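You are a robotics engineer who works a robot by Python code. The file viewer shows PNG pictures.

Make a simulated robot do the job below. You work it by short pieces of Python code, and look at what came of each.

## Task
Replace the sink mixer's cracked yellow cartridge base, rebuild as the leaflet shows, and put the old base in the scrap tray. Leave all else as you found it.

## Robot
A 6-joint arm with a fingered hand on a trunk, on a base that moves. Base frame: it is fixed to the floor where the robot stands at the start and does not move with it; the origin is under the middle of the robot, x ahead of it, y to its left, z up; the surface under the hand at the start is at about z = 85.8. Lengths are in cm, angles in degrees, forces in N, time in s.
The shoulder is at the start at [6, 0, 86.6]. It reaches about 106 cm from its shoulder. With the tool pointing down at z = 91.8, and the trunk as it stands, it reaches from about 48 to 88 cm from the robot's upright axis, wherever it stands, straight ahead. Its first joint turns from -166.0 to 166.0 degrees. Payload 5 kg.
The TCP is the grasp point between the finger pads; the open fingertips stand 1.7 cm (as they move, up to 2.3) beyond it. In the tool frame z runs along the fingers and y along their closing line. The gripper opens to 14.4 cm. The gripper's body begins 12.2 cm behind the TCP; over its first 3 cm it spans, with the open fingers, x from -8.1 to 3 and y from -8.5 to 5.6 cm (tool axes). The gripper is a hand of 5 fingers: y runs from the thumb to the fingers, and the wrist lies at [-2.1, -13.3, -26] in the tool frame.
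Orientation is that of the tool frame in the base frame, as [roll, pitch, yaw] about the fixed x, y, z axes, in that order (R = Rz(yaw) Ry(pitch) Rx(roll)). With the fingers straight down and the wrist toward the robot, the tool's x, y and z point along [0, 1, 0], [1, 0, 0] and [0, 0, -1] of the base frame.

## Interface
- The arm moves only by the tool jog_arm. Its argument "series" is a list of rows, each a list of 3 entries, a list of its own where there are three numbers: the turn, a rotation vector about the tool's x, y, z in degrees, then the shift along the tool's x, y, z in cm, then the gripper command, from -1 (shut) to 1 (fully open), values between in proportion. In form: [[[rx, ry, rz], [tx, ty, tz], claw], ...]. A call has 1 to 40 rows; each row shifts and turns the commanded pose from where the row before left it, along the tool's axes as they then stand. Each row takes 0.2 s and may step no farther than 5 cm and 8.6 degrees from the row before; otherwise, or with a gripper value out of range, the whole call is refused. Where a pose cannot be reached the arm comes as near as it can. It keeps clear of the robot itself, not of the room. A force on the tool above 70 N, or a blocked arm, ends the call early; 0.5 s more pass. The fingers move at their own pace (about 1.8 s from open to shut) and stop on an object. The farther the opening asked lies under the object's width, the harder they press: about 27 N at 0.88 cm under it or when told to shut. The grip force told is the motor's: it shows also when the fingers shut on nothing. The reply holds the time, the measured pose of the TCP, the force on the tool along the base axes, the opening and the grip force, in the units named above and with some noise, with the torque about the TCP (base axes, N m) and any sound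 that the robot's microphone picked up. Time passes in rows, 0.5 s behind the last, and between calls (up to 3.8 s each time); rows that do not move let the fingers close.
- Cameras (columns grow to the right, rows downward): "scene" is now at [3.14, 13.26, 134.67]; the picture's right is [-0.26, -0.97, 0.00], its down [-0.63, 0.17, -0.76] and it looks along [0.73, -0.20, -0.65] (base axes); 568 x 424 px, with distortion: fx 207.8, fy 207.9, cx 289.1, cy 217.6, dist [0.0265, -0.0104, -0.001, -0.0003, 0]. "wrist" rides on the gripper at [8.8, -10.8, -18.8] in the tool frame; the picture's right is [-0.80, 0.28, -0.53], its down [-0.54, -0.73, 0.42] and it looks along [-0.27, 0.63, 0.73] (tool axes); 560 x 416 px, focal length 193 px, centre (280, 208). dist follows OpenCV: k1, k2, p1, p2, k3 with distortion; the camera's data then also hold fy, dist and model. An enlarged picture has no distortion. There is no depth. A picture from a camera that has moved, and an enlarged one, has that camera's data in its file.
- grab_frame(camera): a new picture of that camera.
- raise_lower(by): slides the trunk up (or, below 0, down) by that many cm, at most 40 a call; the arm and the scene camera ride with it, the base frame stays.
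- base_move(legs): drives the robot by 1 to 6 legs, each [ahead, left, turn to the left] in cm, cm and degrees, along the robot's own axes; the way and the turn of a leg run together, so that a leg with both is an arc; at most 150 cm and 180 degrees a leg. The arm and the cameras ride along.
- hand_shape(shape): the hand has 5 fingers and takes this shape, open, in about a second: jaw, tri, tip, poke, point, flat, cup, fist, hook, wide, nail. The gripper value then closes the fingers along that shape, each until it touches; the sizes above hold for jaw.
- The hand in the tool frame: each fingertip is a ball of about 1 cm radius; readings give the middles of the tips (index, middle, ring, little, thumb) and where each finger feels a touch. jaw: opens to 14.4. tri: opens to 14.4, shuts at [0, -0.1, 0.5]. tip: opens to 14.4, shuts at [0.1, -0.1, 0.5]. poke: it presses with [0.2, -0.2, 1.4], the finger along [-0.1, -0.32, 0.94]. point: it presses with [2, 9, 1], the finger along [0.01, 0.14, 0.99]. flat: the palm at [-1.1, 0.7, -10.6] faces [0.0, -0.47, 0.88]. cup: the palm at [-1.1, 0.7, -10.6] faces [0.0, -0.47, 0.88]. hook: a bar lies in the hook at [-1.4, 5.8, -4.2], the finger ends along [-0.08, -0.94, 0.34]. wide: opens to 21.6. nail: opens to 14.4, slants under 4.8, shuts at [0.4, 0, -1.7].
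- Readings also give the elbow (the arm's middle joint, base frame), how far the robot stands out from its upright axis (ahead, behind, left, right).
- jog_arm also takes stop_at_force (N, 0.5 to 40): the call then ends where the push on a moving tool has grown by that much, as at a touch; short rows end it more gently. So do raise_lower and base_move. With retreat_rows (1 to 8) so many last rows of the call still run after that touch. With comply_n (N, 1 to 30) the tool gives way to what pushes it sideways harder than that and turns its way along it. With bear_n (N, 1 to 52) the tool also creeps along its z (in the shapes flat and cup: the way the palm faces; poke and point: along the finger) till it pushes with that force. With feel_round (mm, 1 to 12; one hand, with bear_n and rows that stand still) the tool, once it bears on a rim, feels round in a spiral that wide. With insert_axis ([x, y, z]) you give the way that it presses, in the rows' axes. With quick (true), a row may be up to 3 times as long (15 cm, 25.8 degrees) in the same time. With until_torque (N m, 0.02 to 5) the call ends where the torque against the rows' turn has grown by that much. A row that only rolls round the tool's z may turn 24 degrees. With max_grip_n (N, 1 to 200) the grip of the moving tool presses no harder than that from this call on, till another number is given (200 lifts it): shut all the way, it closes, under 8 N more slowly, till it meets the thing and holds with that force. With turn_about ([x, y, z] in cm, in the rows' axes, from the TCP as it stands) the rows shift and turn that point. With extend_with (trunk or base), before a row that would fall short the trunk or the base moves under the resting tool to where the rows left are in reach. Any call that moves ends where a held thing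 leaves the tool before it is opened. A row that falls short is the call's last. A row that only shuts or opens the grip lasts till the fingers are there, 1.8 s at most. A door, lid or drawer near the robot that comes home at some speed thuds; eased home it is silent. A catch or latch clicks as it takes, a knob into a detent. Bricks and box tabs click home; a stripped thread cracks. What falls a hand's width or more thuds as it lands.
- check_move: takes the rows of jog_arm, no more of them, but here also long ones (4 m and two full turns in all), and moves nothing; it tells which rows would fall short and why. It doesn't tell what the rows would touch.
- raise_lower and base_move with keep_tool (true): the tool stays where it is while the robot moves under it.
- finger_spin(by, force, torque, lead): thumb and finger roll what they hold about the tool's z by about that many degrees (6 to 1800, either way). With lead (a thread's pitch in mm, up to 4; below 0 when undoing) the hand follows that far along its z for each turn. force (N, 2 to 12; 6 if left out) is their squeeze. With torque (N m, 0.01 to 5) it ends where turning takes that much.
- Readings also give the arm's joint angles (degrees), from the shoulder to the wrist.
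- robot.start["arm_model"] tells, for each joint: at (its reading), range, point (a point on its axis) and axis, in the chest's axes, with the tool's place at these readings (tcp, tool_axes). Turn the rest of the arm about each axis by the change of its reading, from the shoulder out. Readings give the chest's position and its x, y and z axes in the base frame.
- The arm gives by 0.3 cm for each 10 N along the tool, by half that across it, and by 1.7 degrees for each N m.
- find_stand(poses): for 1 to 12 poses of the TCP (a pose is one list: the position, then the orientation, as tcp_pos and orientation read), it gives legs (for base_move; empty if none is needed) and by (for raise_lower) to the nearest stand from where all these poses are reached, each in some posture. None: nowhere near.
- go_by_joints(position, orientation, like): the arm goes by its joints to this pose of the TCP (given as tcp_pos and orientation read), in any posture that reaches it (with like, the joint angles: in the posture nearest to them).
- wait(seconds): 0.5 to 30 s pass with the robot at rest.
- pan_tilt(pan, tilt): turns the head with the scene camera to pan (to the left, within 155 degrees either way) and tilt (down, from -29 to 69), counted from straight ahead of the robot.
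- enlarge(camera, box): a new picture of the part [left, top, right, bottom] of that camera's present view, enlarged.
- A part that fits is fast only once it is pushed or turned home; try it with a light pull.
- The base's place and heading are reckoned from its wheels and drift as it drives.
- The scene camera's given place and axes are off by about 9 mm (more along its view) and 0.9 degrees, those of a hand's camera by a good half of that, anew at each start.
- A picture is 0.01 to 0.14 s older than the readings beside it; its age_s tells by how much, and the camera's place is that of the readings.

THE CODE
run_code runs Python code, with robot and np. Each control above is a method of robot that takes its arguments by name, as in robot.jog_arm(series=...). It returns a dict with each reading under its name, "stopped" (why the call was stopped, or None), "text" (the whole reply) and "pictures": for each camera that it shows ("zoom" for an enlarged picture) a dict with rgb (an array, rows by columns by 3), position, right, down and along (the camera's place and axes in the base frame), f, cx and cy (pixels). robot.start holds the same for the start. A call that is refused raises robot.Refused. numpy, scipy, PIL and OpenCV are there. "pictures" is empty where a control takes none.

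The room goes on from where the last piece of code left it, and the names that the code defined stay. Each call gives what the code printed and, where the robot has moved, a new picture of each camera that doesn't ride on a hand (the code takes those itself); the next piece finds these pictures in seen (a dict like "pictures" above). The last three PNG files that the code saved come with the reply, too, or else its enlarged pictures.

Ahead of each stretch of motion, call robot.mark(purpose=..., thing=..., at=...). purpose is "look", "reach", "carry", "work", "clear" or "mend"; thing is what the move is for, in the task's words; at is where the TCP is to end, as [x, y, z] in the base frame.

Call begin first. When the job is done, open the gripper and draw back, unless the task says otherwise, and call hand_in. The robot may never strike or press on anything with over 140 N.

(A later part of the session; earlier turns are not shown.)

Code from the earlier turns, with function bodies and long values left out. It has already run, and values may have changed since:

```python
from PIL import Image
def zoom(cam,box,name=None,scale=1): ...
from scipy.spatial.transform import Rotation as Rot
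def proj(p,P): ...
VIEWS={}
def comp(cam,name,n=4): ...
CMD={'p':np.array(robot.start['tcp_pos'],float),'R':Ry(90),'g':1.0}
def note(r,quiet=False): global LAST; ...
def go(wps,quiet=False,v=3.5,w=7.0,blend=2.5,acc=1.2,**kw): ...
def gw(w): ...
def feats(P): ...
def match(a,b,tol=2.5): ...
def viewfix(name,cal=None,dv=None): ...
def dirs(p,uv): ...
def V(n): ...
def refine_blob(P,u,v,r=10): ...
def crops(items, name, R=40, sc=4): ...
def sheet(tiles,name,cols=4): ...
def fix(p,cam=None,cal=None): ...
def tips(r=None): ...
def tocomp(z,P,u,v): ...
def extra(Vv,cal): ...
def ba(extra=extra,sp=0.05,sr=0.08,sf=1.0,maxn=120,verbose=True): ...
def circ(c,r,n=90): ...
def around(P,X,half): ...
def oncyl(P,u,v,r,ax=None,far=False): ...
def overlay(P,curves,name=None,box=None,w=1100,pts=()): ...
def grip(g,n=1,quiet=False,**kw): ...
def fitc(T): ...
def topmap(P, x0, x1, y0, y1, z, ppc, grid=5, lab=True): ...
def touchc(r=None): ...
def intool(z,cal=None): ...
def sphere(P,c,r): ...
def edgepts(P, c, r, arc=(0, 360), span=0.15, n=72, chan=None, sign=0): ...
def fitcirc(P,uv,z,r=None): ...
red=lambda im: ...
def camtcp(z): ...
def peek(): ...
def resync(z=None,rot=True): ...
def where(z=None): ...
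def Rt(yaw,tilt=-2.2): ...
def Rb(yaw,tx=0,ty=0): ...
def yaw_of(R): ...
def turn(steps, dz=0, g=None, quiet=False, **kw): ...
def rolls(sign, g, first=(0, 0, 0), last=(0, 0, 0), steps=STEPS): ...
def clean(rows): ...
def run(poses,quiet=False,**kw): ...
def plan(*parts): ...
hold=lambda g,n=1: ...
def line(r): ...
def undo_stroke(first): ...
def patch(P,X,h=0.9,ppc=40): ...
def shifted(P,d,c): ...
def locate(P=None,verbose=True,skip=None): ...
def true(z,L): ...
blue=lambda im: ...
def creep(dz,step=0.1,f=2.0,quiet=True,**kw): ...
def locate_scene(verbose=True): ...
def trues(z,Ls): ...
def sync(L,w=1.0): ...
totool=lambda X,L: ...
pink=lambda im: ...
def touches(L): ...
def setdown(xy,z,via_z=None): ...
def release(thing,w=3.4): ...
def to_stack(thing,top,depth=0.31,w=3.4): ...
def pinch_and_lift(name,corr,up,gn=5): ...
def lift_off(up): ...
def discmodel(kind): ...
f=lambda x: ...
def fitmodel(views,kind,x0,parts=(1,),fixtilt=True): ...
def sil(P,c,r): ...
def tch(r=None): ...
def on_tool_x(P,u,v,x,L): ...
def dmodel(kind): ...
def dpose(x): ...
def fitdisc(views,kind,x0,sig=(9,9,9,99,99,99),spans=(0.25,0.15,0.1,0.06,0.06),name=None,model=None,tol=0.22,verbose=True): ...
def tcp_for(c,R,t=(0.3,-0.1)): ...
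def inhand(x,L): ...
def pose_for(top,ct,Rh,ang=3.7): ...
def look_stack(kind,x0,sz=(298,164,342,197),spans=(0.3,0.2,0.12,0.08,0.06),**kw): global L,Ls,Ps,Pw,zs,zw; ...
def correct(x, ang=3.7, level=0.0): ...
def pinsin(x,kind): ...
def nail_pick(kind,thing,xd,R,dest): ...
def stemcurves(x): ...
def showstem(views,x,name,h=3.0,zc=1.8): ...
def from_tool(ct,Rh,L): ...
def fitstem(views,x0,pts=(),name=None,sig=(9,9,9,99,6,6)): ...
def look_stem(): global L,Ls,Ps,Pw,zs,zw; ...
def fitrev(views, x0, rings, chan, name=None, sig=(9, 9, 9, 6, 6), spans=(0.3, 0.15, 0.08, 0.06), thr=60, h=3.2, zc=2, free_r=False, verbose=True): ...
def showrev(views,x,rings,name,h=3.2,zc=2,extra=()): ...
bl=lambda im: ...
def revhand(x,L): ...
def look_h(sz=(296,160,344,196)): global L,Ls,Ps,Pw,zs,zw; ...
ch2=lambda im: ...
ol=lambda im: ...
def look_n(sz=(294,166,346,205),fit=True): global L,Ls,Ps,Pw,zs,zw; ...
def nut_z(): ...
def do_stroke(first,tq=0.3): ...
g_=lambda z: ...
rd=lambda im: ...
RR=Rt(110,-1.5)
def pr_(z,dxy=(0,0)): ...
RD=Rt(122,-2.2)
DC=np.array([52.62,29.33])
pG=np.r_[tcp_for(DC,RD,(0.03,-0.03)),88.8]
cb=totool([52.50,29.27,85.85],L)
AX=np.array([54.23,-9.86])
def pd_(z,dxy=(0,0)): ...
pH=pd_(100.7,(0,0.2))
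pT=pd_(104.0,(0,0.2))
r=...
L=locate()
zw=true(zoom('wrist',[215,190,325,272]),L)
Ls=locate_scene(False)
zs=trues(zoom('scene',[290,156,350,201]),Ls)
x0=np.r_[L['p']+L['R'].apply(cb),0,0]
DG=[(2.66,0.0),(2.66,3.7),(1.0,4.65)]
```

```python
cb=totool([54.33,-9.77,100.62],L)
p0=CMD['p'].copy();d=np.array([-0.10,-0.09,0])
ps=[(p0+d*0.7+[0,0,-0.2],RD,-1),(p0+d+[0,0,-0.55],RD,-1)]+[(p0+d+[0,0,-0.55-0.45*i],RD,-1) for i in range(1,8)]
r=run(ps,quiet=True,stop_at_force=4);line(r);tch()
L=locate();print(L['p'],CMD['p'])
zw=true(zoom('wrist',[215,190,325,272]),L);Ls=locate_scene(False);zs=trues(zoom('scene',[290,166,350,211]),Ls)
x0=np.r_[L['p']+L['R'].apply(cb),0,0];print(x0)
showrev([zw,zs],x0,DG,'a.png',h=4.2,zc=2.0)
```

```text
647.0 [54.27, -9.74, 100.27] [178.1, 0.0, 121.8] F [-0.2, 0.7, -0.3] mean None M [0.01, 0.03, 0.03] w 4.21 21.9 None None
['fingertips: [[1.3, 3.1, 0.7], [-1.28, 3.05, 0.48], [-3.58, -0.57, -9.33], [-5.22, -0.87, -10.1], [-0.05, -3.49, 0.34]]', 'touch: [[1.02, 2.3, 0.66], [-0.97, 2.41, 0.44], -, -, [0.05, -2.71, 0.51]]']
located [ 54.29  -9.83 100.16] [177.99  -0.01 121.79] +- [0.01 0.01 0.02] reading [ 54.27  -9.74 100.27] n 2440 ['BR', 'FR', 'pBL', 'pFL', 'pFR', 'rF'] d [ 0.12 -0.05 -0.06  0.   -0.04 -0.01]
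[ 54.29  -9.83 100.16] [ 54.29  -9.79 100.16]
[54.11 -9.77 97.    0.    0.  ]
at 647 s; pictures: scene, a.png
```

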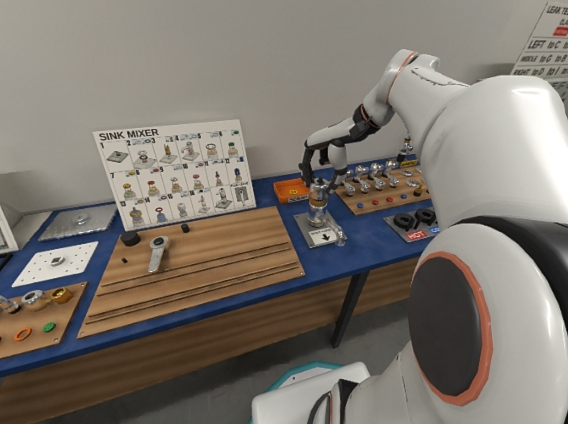

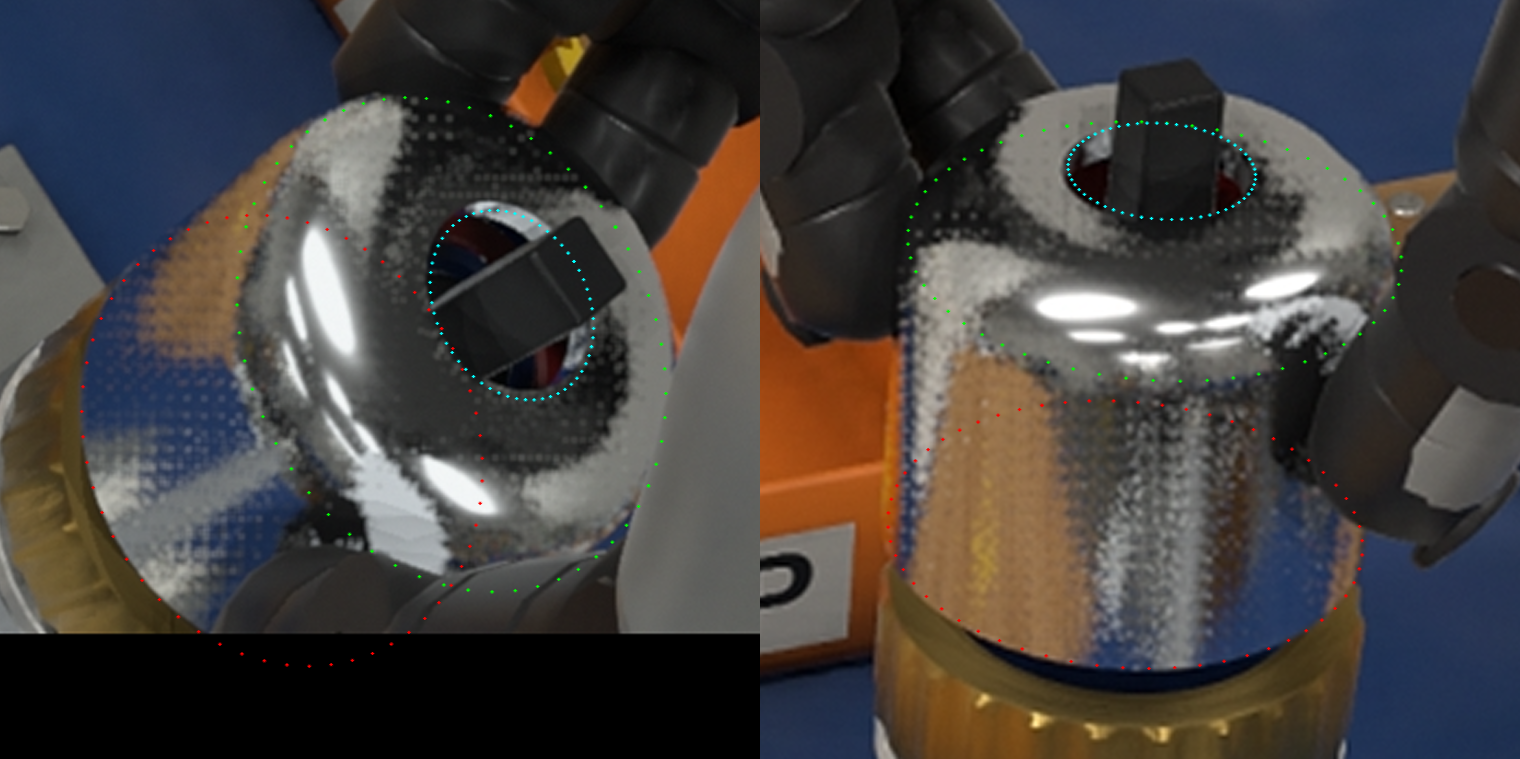

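```python
robot.mark(purpose='work',thing='chrome dome',at=[float(v) for v in np.array([54.4,-9.92,99.3])])
p0=CMD['p'].copy();d=np.array([0.09,-0.08,0])
ps=[(p0+d*0.8+[0,0,-0.1],RD,-1),(p0+d+[0,0,-0.3],RD,-1)]+[(p0+d+[0,0,-0.3-0.13*i],RD,-1) for i in range(1,10)]
r=run(ps,quiet=True,stop_at_force=10);line(r);tch()
L=locate();print(L['p'],CMD['p'])
zw=true(zoom('wrist',[215,190,325,272]),L);Ls=locate_scene(False);zs=trues(zoom('scene',[290,166,350,211]),Ls)
x0=np.r_[L['p']+L['R'].apply(cb),0,0];print(x0)
showrev([zw,zs],x0,DG,'a.png',h=4.2,zc=2.0)
```

```text
STOPPED: stopped in row 11: the force on the tool changed by as much as was asked; the commanded pose now lies on the row's line, as far along as the tool got
650.0 [54.39, -9.86, 99.48] [177.9, 0.0, 121.8] F [-1.0, -0.8, 0.9] mean None M [0.01, 0.05, -0.05] w 4.34 21.9 snap stopped in row 11: the force on the tool changed by as much as was asked; the commanded pose now lies on the row's line, as far along as the tool got
['fingertips: [[1.3, 3.1, 0.7], [-1.28, 3.05, 0.48], [-3.58, -0.57, -9.33], [-5.22, -0.87, -10.1], [0.08, -3.52, 0.45]]', 'touch: [[1.12, 2.36, 0.62], [-1.05, 2.42, 0.53], -, -, [0.11, -2.69, 0.37]]']
located [54.39 -9.91 99.28] [177.96  -0.02 121.79] +- [0.01 0.01 0.02] reading [54.39 -9.86 99.48] n 2292 ['BR', 'FR', 'pBL', 'pFL', 'pFR', 'rF'] d [ 0.09 -0.    0.03  0.01 -0.03 -0.05]
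[54.39 -9.91 99.28] [54.38 -9.87 98.69]
[54.22 -9.85 96.12  0.    0.  ]
at 650 s; pictures: scene, a.png
```

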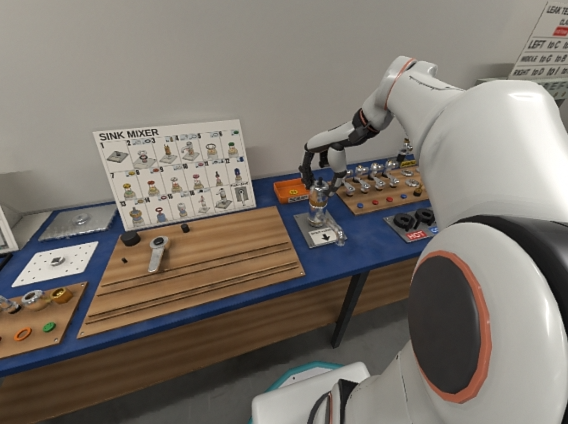

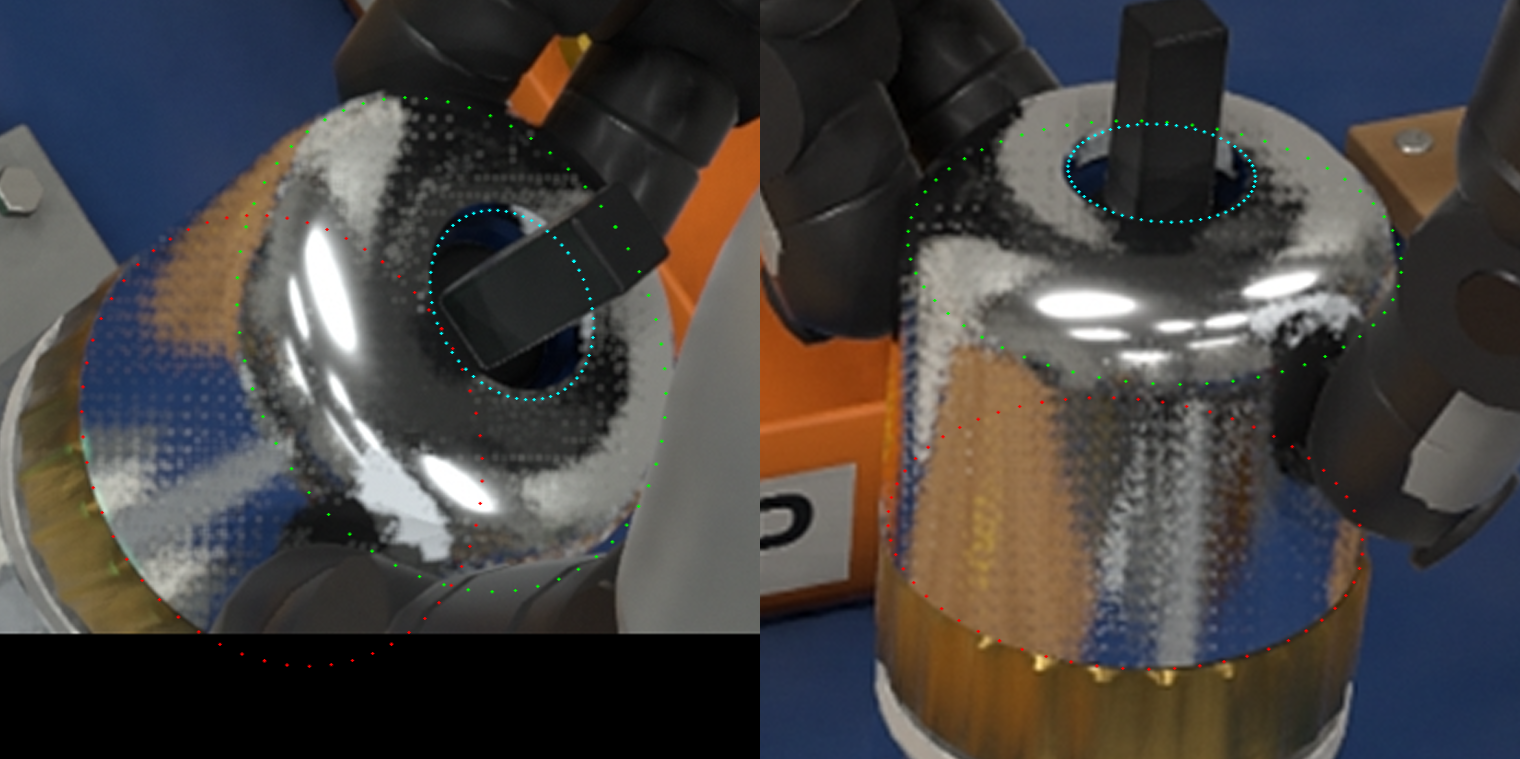

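```python
CMD['p']=L['p'].copy()
r=creep(0.24,step=0.04,f=2.5)
L=locate();print(L['p'],CMD['p'])
zw=true(zoom('wrist',[215,190,325,272]),L);Ls=locate_scene(False);zs=trues(zoom('scene',[290,166,350,211]),Ls)
showrev([zw,zs],[54.22,-9.85,96.12,0,0],DG,'a.png',h=4.2,zc=2.0)
```

```text
STOPPED: stopped in row 6: the force on the tool changed by as much as was asked; the commanded pose now lies on the row's line, as far along as the tool got
651.7 [54.38, -9.85, 99.51] [177.9, 0.0, 121.8] F [1.1, -0.6, -1.7] mean None M [-0.03, -0.02, 0.01] w 4.34 21.9 None stopped in row 6: the force on the tool changed by as much as was asked; the commanded pose now lies on the row's line, as far along as the tool got
located [54.39 -9.9  99.31] [177.98  -0.04 121.8 ] +- [0.01 0.01 0.02] reading [54.38 -9.85 99.51] n 2369 ['BR', 'FR', 'pBL', 'pFL', 'pFR', 'rF'] d [ 0.09 -0.01  0.03  0.   -0.02 -0.05]
[54.39 -9.9  99.31] [54.39 -9.91 99.31]
at 652 s; pictures: scene, a.png
```

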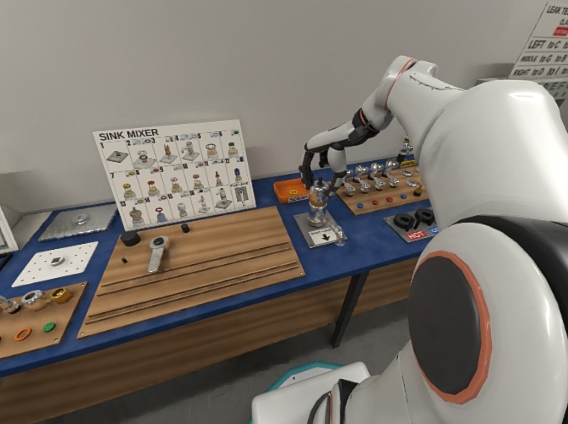

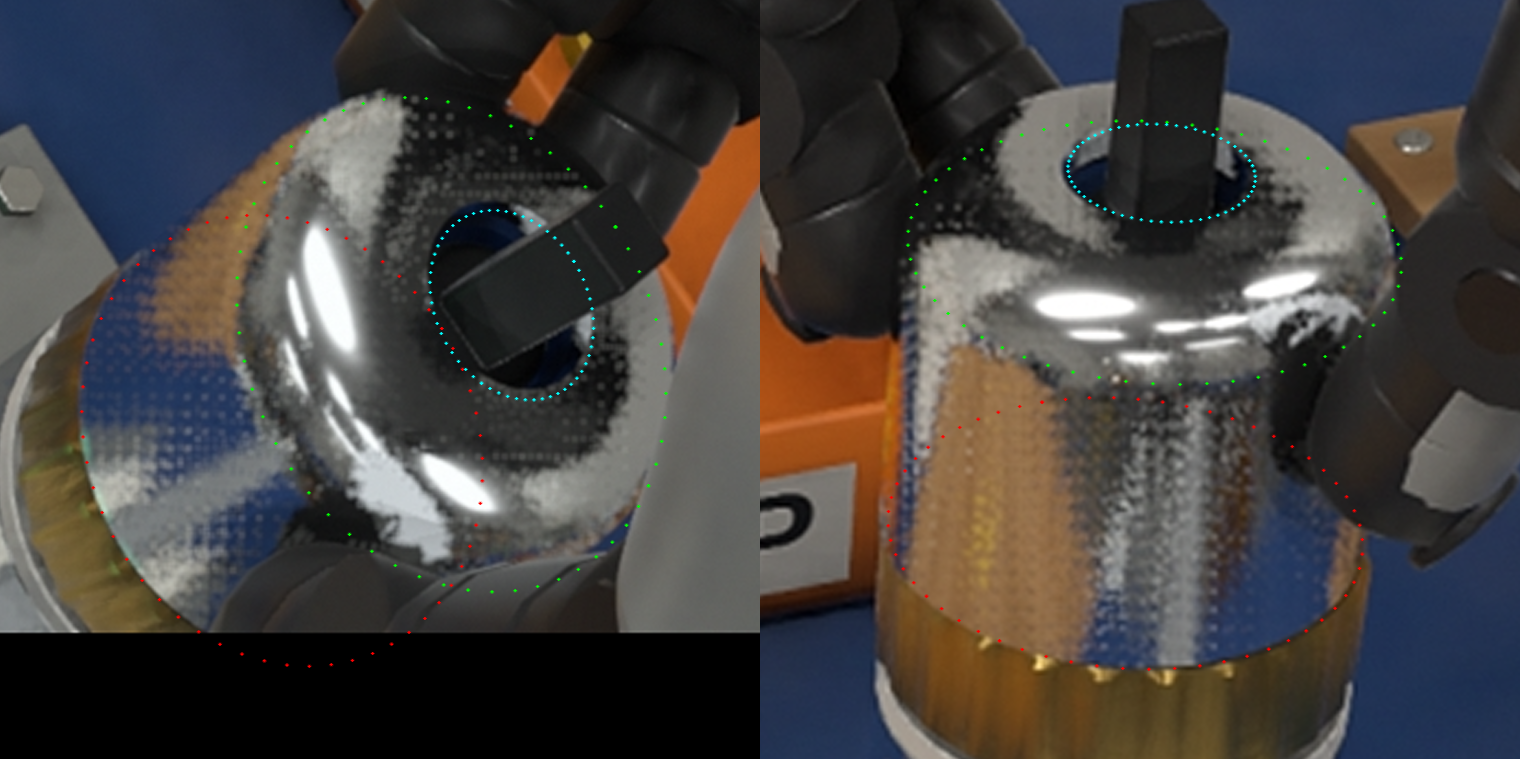

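```python
zw2=true(zoom('wrist',[268,208,302,233]),L);zs2=trues(zoom('scene',[310,168,330,183]),Ls)
def sq(c,a,ang,z,n=12):
    R=Rot.from_euler('z',ang,degrees=True);cs=np.array([[1,1],[1,-1],[-1,-1],[-1,1],[1,1]])*a/2
    P=np.vstack([np.linspace(cs[i],cs[i+1],n) for i in range(4)])
    return np.r_[c[:2],z]+R.apply(np.c_[P,0*P[:,0]])
o=[]
for P in (zw2,zs2):
    o.append(overlay(P,[sq((54.23,-9.86),0.83,3,102.6),sq((54.23,-9.86),0.83,3,100.3)],None,w=760)[:555])
Image.fromarray(np.hstack(o)).save('a.png')
zl=trues(zoom('scene',[138,228,184,278]),Ls)
t=topmap(zl,44,60,32,44,88.3,60,grid=1,lab=False);Image.fromarray(t).save('b.png')
Image.fromarray(zl['rgb']).resize((zl['rgb'].shape[1]*2,zl['rgb'].shape[0]*2),Image.LANCZOS).save('c.png')
```

```text
at 652 s; pictures: a.png, b.png, c.png
```

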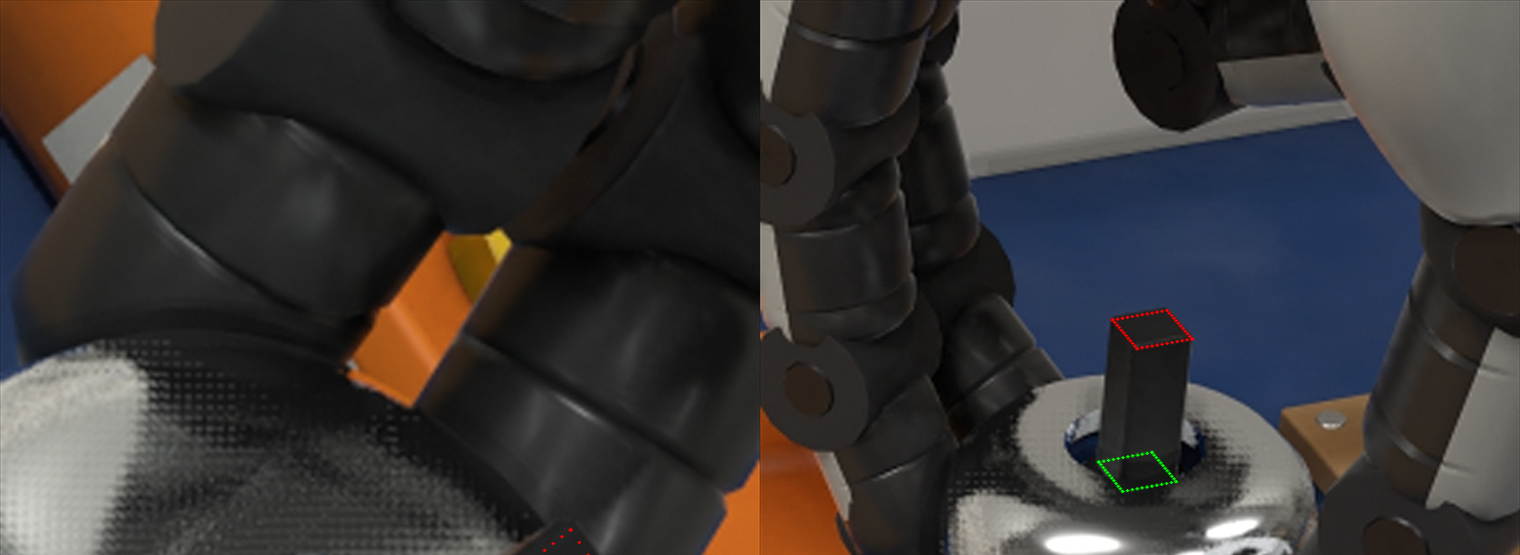

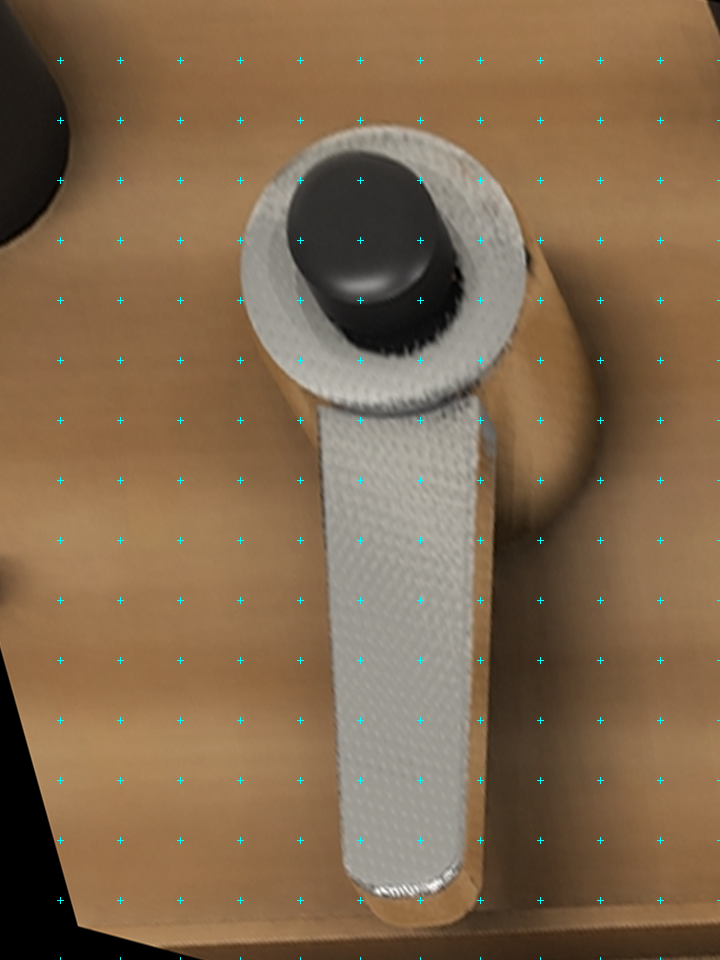

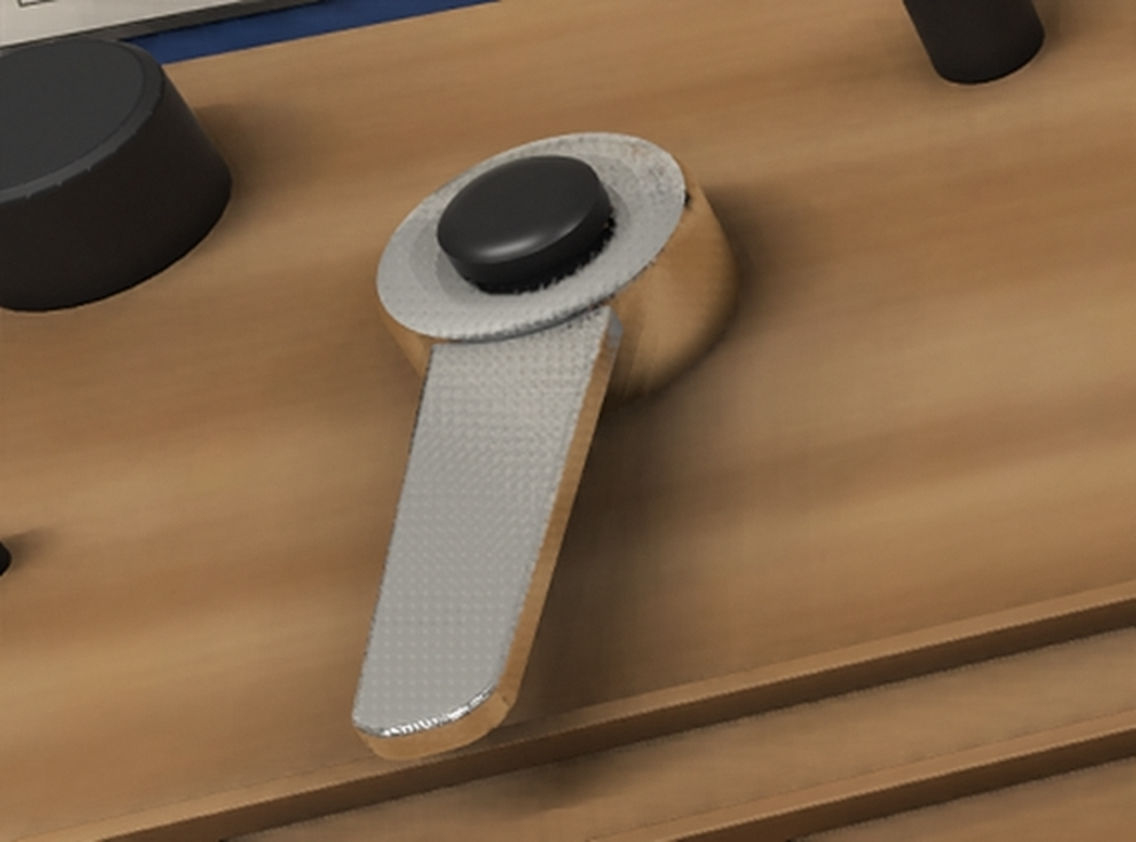

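```python
u=proj(true(robot.grab_frame(camera='wrist')['pictures']['wrist'],L),[54.23,-9.86,101.8])[0];print(u)
zw2=true(zoom('wrist',[u[0]-30,u[1]-22,u[0]+30,u[1]+22]),L)
def gam(P,g=0.5):
    Q=dict(P);Q['rgb']=(255*np.clip(P['rgb']/110.,0,1)**0.8).astype(np.uint8);return Q
o=[]
for P in (zw2,zs2):
    m=np.array([54.23,-9.86,101.9]);u=proj(P,m)[0];hh=P['f']/((m-P['position'])@P['along'])*1.4
    o.append(overlay(gam(P),[sq((54.23,-9.86),0.83,3,102.6,6),sq((54.23,-9.86),0.83,3,100.25,6)],None,box=(u[0]-hh,u[1]-hh,u[0]+hh,u[1]+hh),w=760)[:759])
Image.fromarray(np.hstack(o)).save('a.png')
```

```text
[289.46 239.38]
at 652 s; pictures: a.png
```

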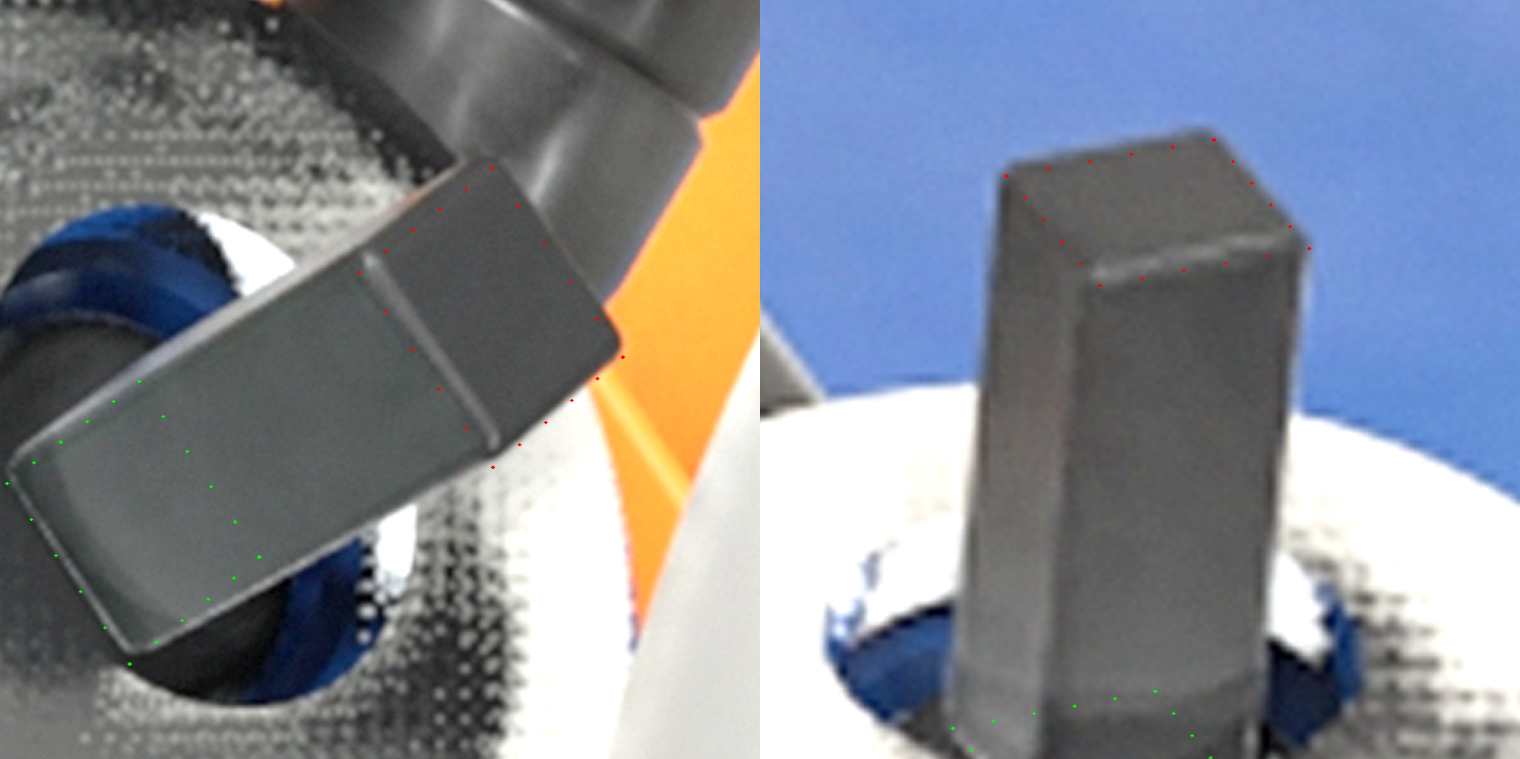

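```python
CMD['p']=L['p'].copy()
RL=Rt(160,-2.2)
LC=np.array([55.5,37.6])
pG=np.r_[tcp_for(LC,RL,(0.03,-0.03)),87.95]
robot.mark(purpose='clear',thing='chrome dome',at=[54.3,-9.0,106.0])
r=grip(gw(6.6),quiet=True);line(r)
robot.mark(purpose='reach',thing='lever',at=[float(v) for v in pG])
r=go([((54.39,-9.9,106.5),RD,gw(6.8)),((54.8,10,104),Rt(140,-2.2),gw(6.6)),((pG[0],pG[1]-0.25,97.0),RL,gw(6.4)),((pG[0],pG[1]-0.25,92.0),RL,gw(6.4))],quiet=True,blend=2.0,v=4);line(r);tch()
L=locate();print(L['p'],CMD['p'],pG)
W=comp('wrist','tmp');Wt=true(W,L)
Ls=locate_scene(False);zs=trues(zoom('scene',[132,222,192,280]),Ls)
LG=[(2.45,0.0),(2.45,2.3),(1.25,3.0)]
showrev([Wt,zs],[LC[0],LC[1],85.85,0,0],LG,'a.png',h=4.5,zc=2.0)
Image.fromarray(W['rgb']).resize((1120,832),Image.LANCZOS).save('b.png')
```

```text
653.4 [54.33, -9.85, 99.44] [177.9, 0.0, 121.8] F [-1.0, 0.6, 0.6] mean [0.09, 0.06, -0.75] M [-0.01, -0.01, -0.01] w 6.63 0.0 None None
658.3 [55.65, 37.51, 92.29] [177.7, 0.1, 159.9] F [-0.4, -0.7, 0.8] mean None M [-0.02, 0.01, -0.01] w 6.54 0.1 None None
['fingertips: [[1.25, 4.2, 0.49], [-1.21, 4.2, 0.46], [-3.48, -1.02, -7.87], [-5.11, -1.24, -8.81], [-0.05, -4.4, 0.38]]']
located [55.68 37.56 92.14] [177.83   0.09 159.95] +- [0.02 0.01 0.01] reading [55.65 37.51 92.29] n 65 ['FL'] d [ 0.08  0.19 -0.05 -0.02 -0.05  0.01]
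[55.68 37.56 92.14] [55.54 37.37 92.  ] [55.54 37.62 87.95]
at 658 s; pictures: scene, a.png, b.png
```

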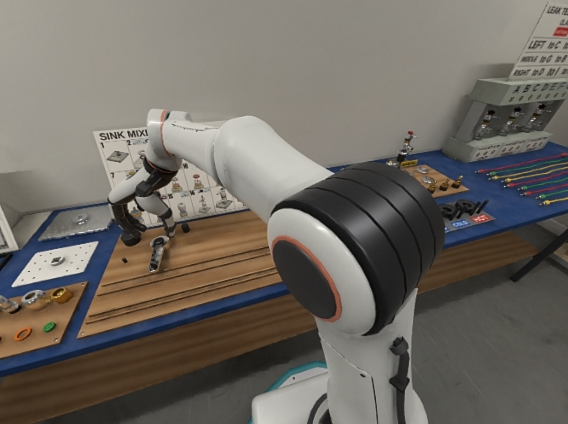

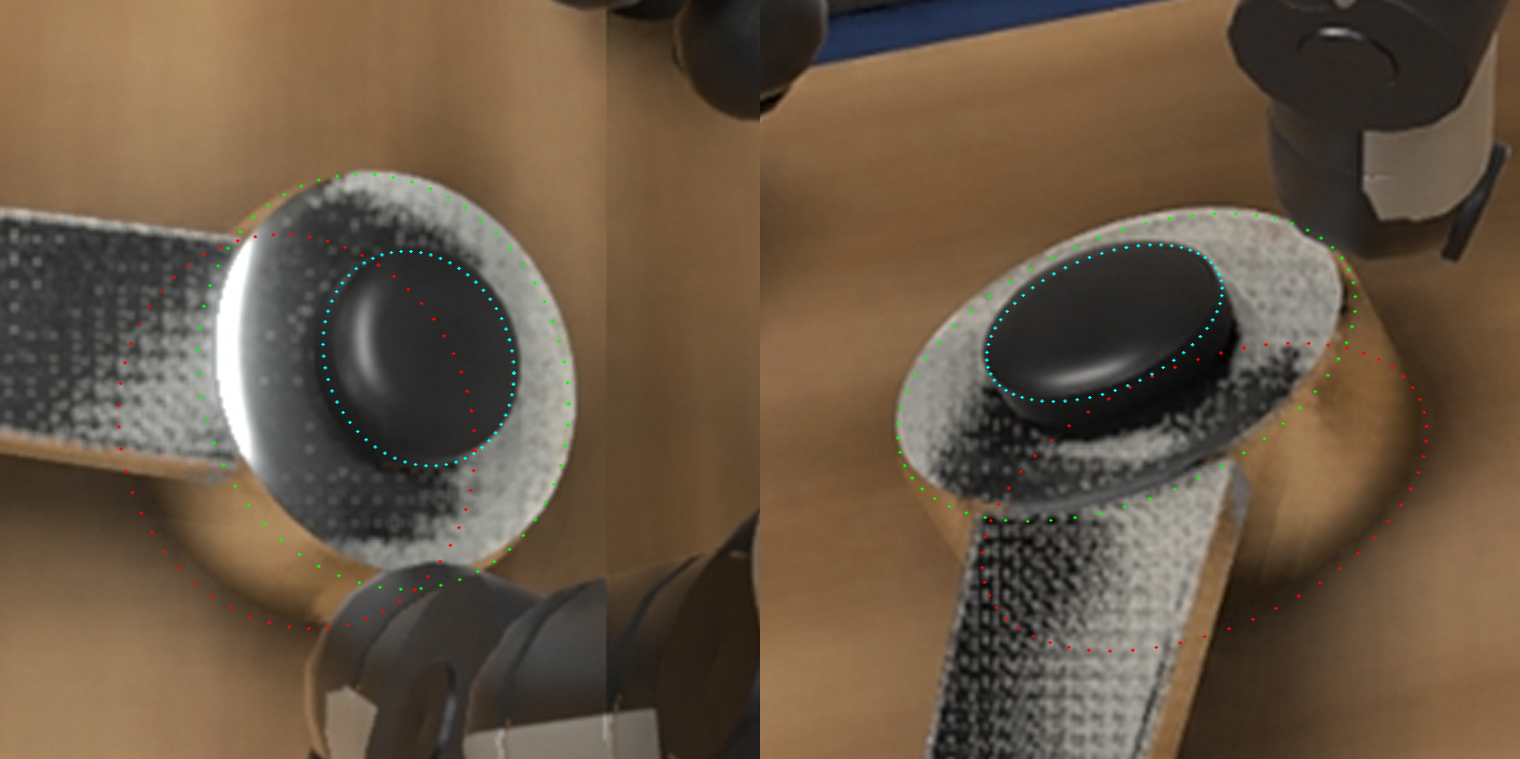

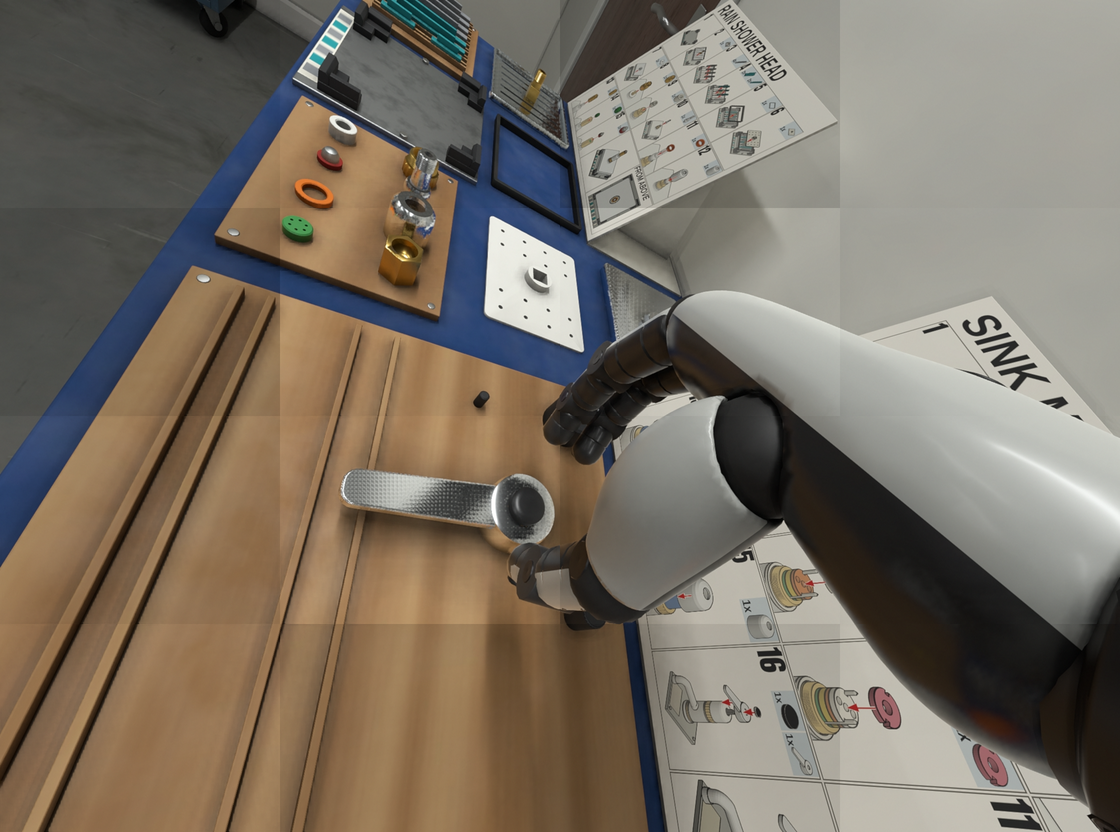

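```python
for k in ['w0','w1','w2','w3','w4','w5','w6','s0','s1','s2']: print(k,VIEWS[k]['tcp'],VIEWS[k]['ori'])
zl_w=true(zoom('wrist',[160,205,290,301]),L)
o=[topmap(P,44,59,34,41.5,88.3,55,grid=1,lab=False) for P in (zl_w,zs,zl)]
Image.fromarray(np.hstack(o)).save('a.png')
```

```text
w0 [ 49.16  22.22 106.61] [180.   0.  90.]
w1 [ 51.49   6.83 109.95] [-179.9    0.   122.1]
w2 [ 53.67 -10.06 109.48] [-179.8   -0.1  159.7]
w3 [ 53.8   -9.84 102.96] [-179.8    0.   159.7]
w4 [ 53.83  -9.86 106.57] [-179.7    0.   122.1]
w5 [ 54.02 -10.01  96.06] [179.5  -0.2  -9.8]
w6 [ 53.99  -9.72 105.09] [179.9   0.4 121.8]
s0 [ 49.16  22.22 106.61] [180.   0.  90.]
s1 [ 51.49   6.83 109.95] [-179.9    0.   122.1]
s2 [ 53.67 -10.06 109.48] [-179.8   -0.1  159.7]
at 658 s; pictures: a.png
```

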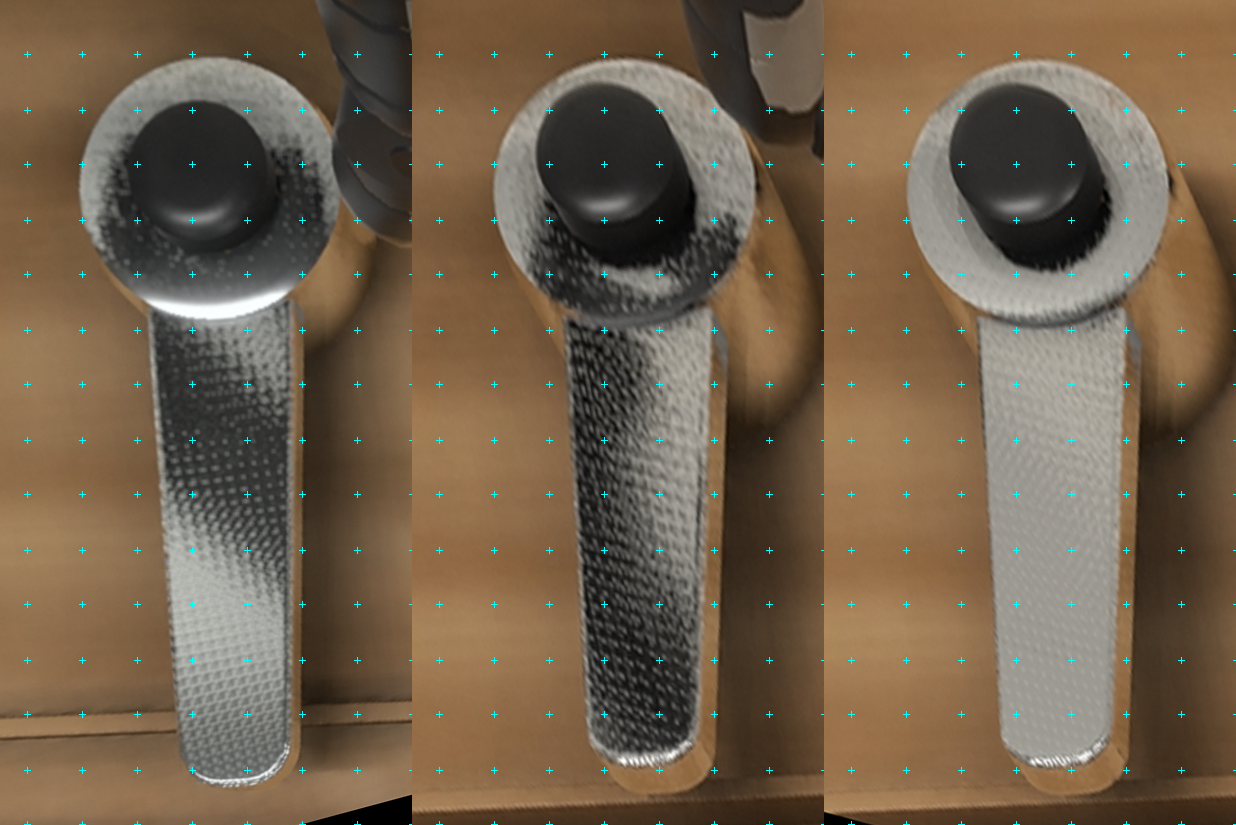

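```python
LC=np.array([55.56,37.65])
pG=np.r_[tcp_for(LC,RL,(0.05,-0.08)),87.8]
CMD['p']=L['p'].copy()
r=go([(pG,RL,gw(5.8))],quiet=True,v=2.0,stop_at_force=5);line(r)
r=grip(-1,quiet=True,max_grip_n=24);line(r);tch()
L=locate();print(L['p'],CMD['p'])
zl_w=true(zoom('wrist',[140,185,310,311]),L);Ls=locate_scene(False);zs=trues(zoom('scene',[132,222,192,280]),Ls)
o=[topmap(P,44,59,34,41.5,88.3,55,grid=1,lab=False) for P in (zl_w,zs)]
Image.fromarray(np.hstack(o)).save('a.png')
showrev([zl_w,zs],[LC[0],LC[1],85.85,0,0],[(2.37,2.45),(1.25,3.0)],'b.png',h=4.0,zc=2.0)
```

```text
660.4 [55.42, 37.54, 87.83] [177.8, 0.0, 159.9] F [0.9, 1.0, 0.1] mean None M [0.04, -0.02, 0.0] w 5.88 0.0 None None
661.9 [55.39, 37.56, 87.8] [177.8, 0.0, 159.9] F [0.0, -0.8, 0.0] mean [-0.15, -0.11, -0.29] M [-0.08, 0.05, 0.03] w 4.29 24.3 None None
['fingertips: [[1.18, 2.88, 0.5], [-1.3, 3.09, 0.56], [-3.47, -1.03, -8.57], [-5.02, -0.94, -9.44], [0.0, -3.21, 0.35]]', 'touch: [[0.78, 2.27, 0.55], [-0.91, 2.41, 0.53], -, -, [-0.06, -2.37, 0.37]]']
located [55.47 37.63 87.75] [177.79   0.07 159.89] +- [0.03 0.02 0.02] reading [55.39 37.56 87.8 ] n 16 ['FL'] d [ 0.04  0.31 -0.07 -0.02 -0.01  0.01]
[55.47 37.63 87.75] [55.63 37.71 87.8 ]
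at 662 s; pictures: scene, a.png, b.png
```

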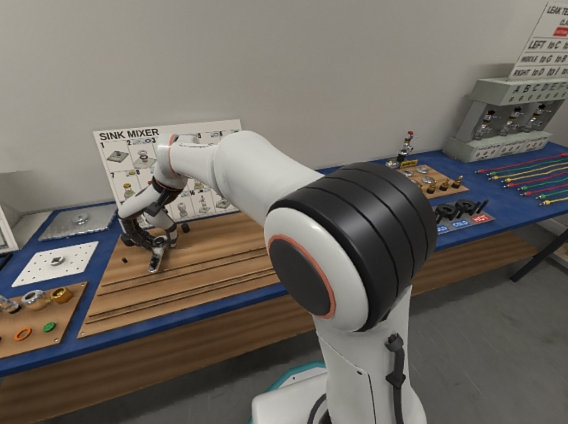

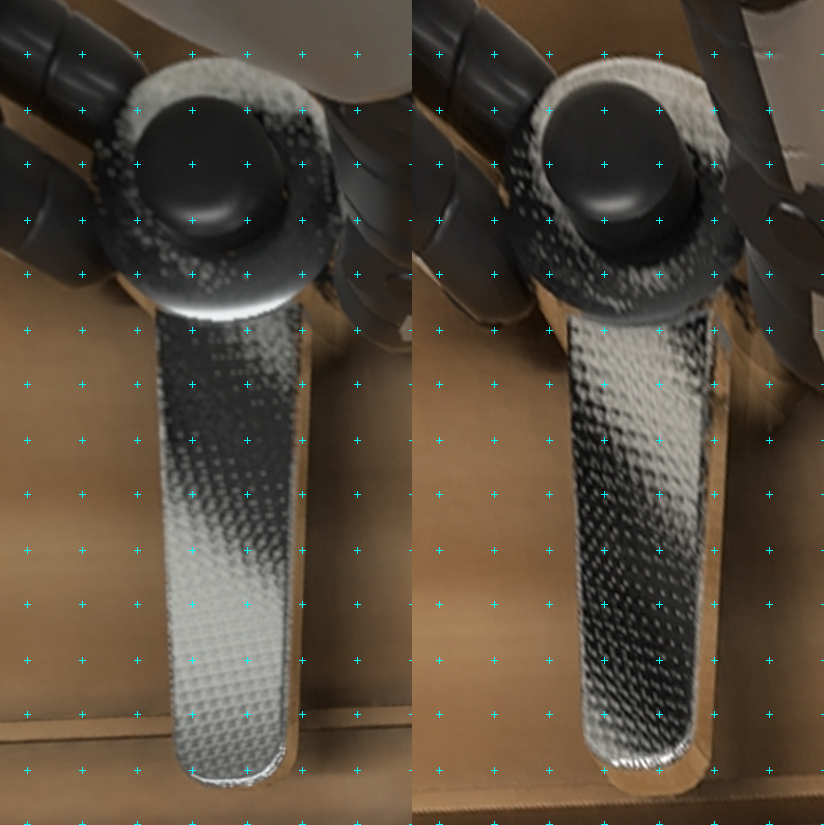

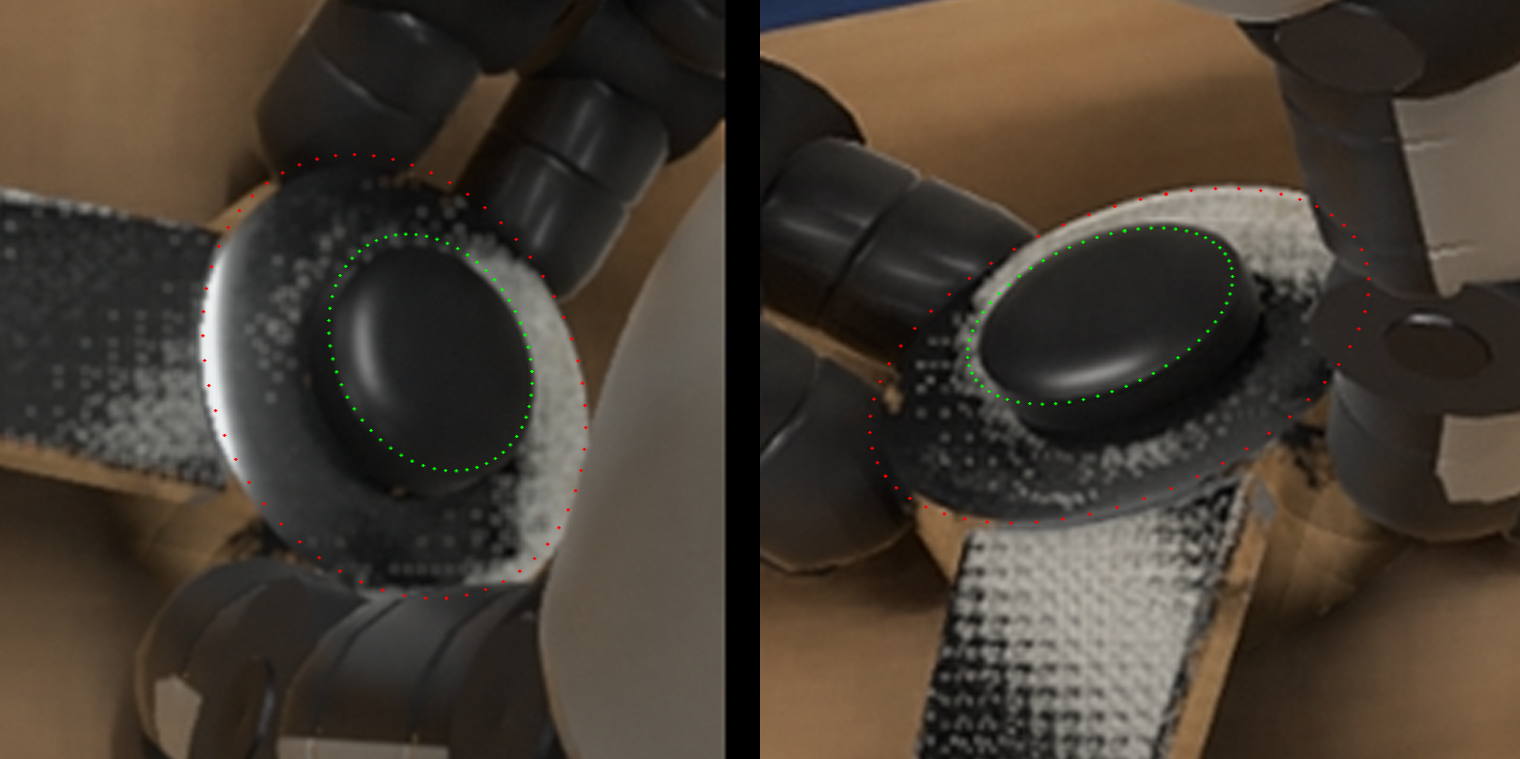

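```python
cl=totool([55.55,37.53,85.85],L);print(cl)
CMD['p']=L['p'].copy()
RL2=Rt(161,-2.2)
SC=np.array([54.26,-9.85])
def pl_(z,dxy=(0,0)): return np.r_[SC+np.array(dxy),z]-RL2.apply(cl)
pH=pl_(103.2,(0,0.2))
robot.mark(purpose='carry',thing='lever with its cap',at=[float(v) for v in pl_(100.88)])
r=go([((55.45,37.6,94),RL),((54.7,10,106.5),RL2),((pH[0],-5,107.0),RL2),(pH+[0,0,1.5],RL2),(pH,RL2)],quiet=True,blend=2.2,v=3.8);line(r);tch()
L=locate();print(L['p'],CMD['p'])
zl_w=true(zoom('wrist',[140,185,310,311]),L);zw=true(zoom('wrist',[215,190,325,272]),L);Ls=locate_scene(False);zs=trues(zoom('scene',[292,156,352,201]),Ls)
x0=np.r_[L['p']+L['R'].apply(cl),0,0];print(x0)
LG=[(2.37,2.45),(1.25,3.0),(2.2,0.05)]
showrev([zw,zs],x0,LG,'a.png',h=3.8,zc=1.0)
Image.fromarray(zs['rgb']).resize((zs['rgb'].shape[1]*2,zs['rgb'].shape[0]*2),Image.LANCZOS).save('b.png')
```

```text
[-0.1  -0.14  1.9 ]
666.9 [54.17, -9.76, 105.23] [177.7, 0.1, 160.8] F [-0.6, -0.2, -2.1] mean None M [-0.02, 0.03, 0.0] w 4.17 24.2 None None
['fingertips: [[1.37, 2.8, 0.64], [-1.3, 3.09, 0.56], [-3.64, -0.67, -9.28], [-5.3, -0.82, -9.98], [-0.05, -3.22, 0.48]]', 'touch: [[0.9, 2.13, 0.46], [-0.96, 2.4, 0.5], -, -, [-0.23, -2.39, 0.37]]']
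located [ 54.16  -9.78 105.08] [177.81   0.06 160.8 ] +- [0.02 0.01 0.02] reading [ 54.17  -9.76 105.23] n 724 ['FR', 'pBR', 'pFL', 'pFR', 'rF', 'rB', 'FL'] d [ 0.12 -0.03  0.07 -0.01 -0.11 -0.05]
[ 54.16  -9.78 105.08] [ 54.18  -9.55 105.1 ]
[ 54.24  -9.88 103.18   0.     0.  ]
at 667 s; pictures: scene, a.png, b.png
```

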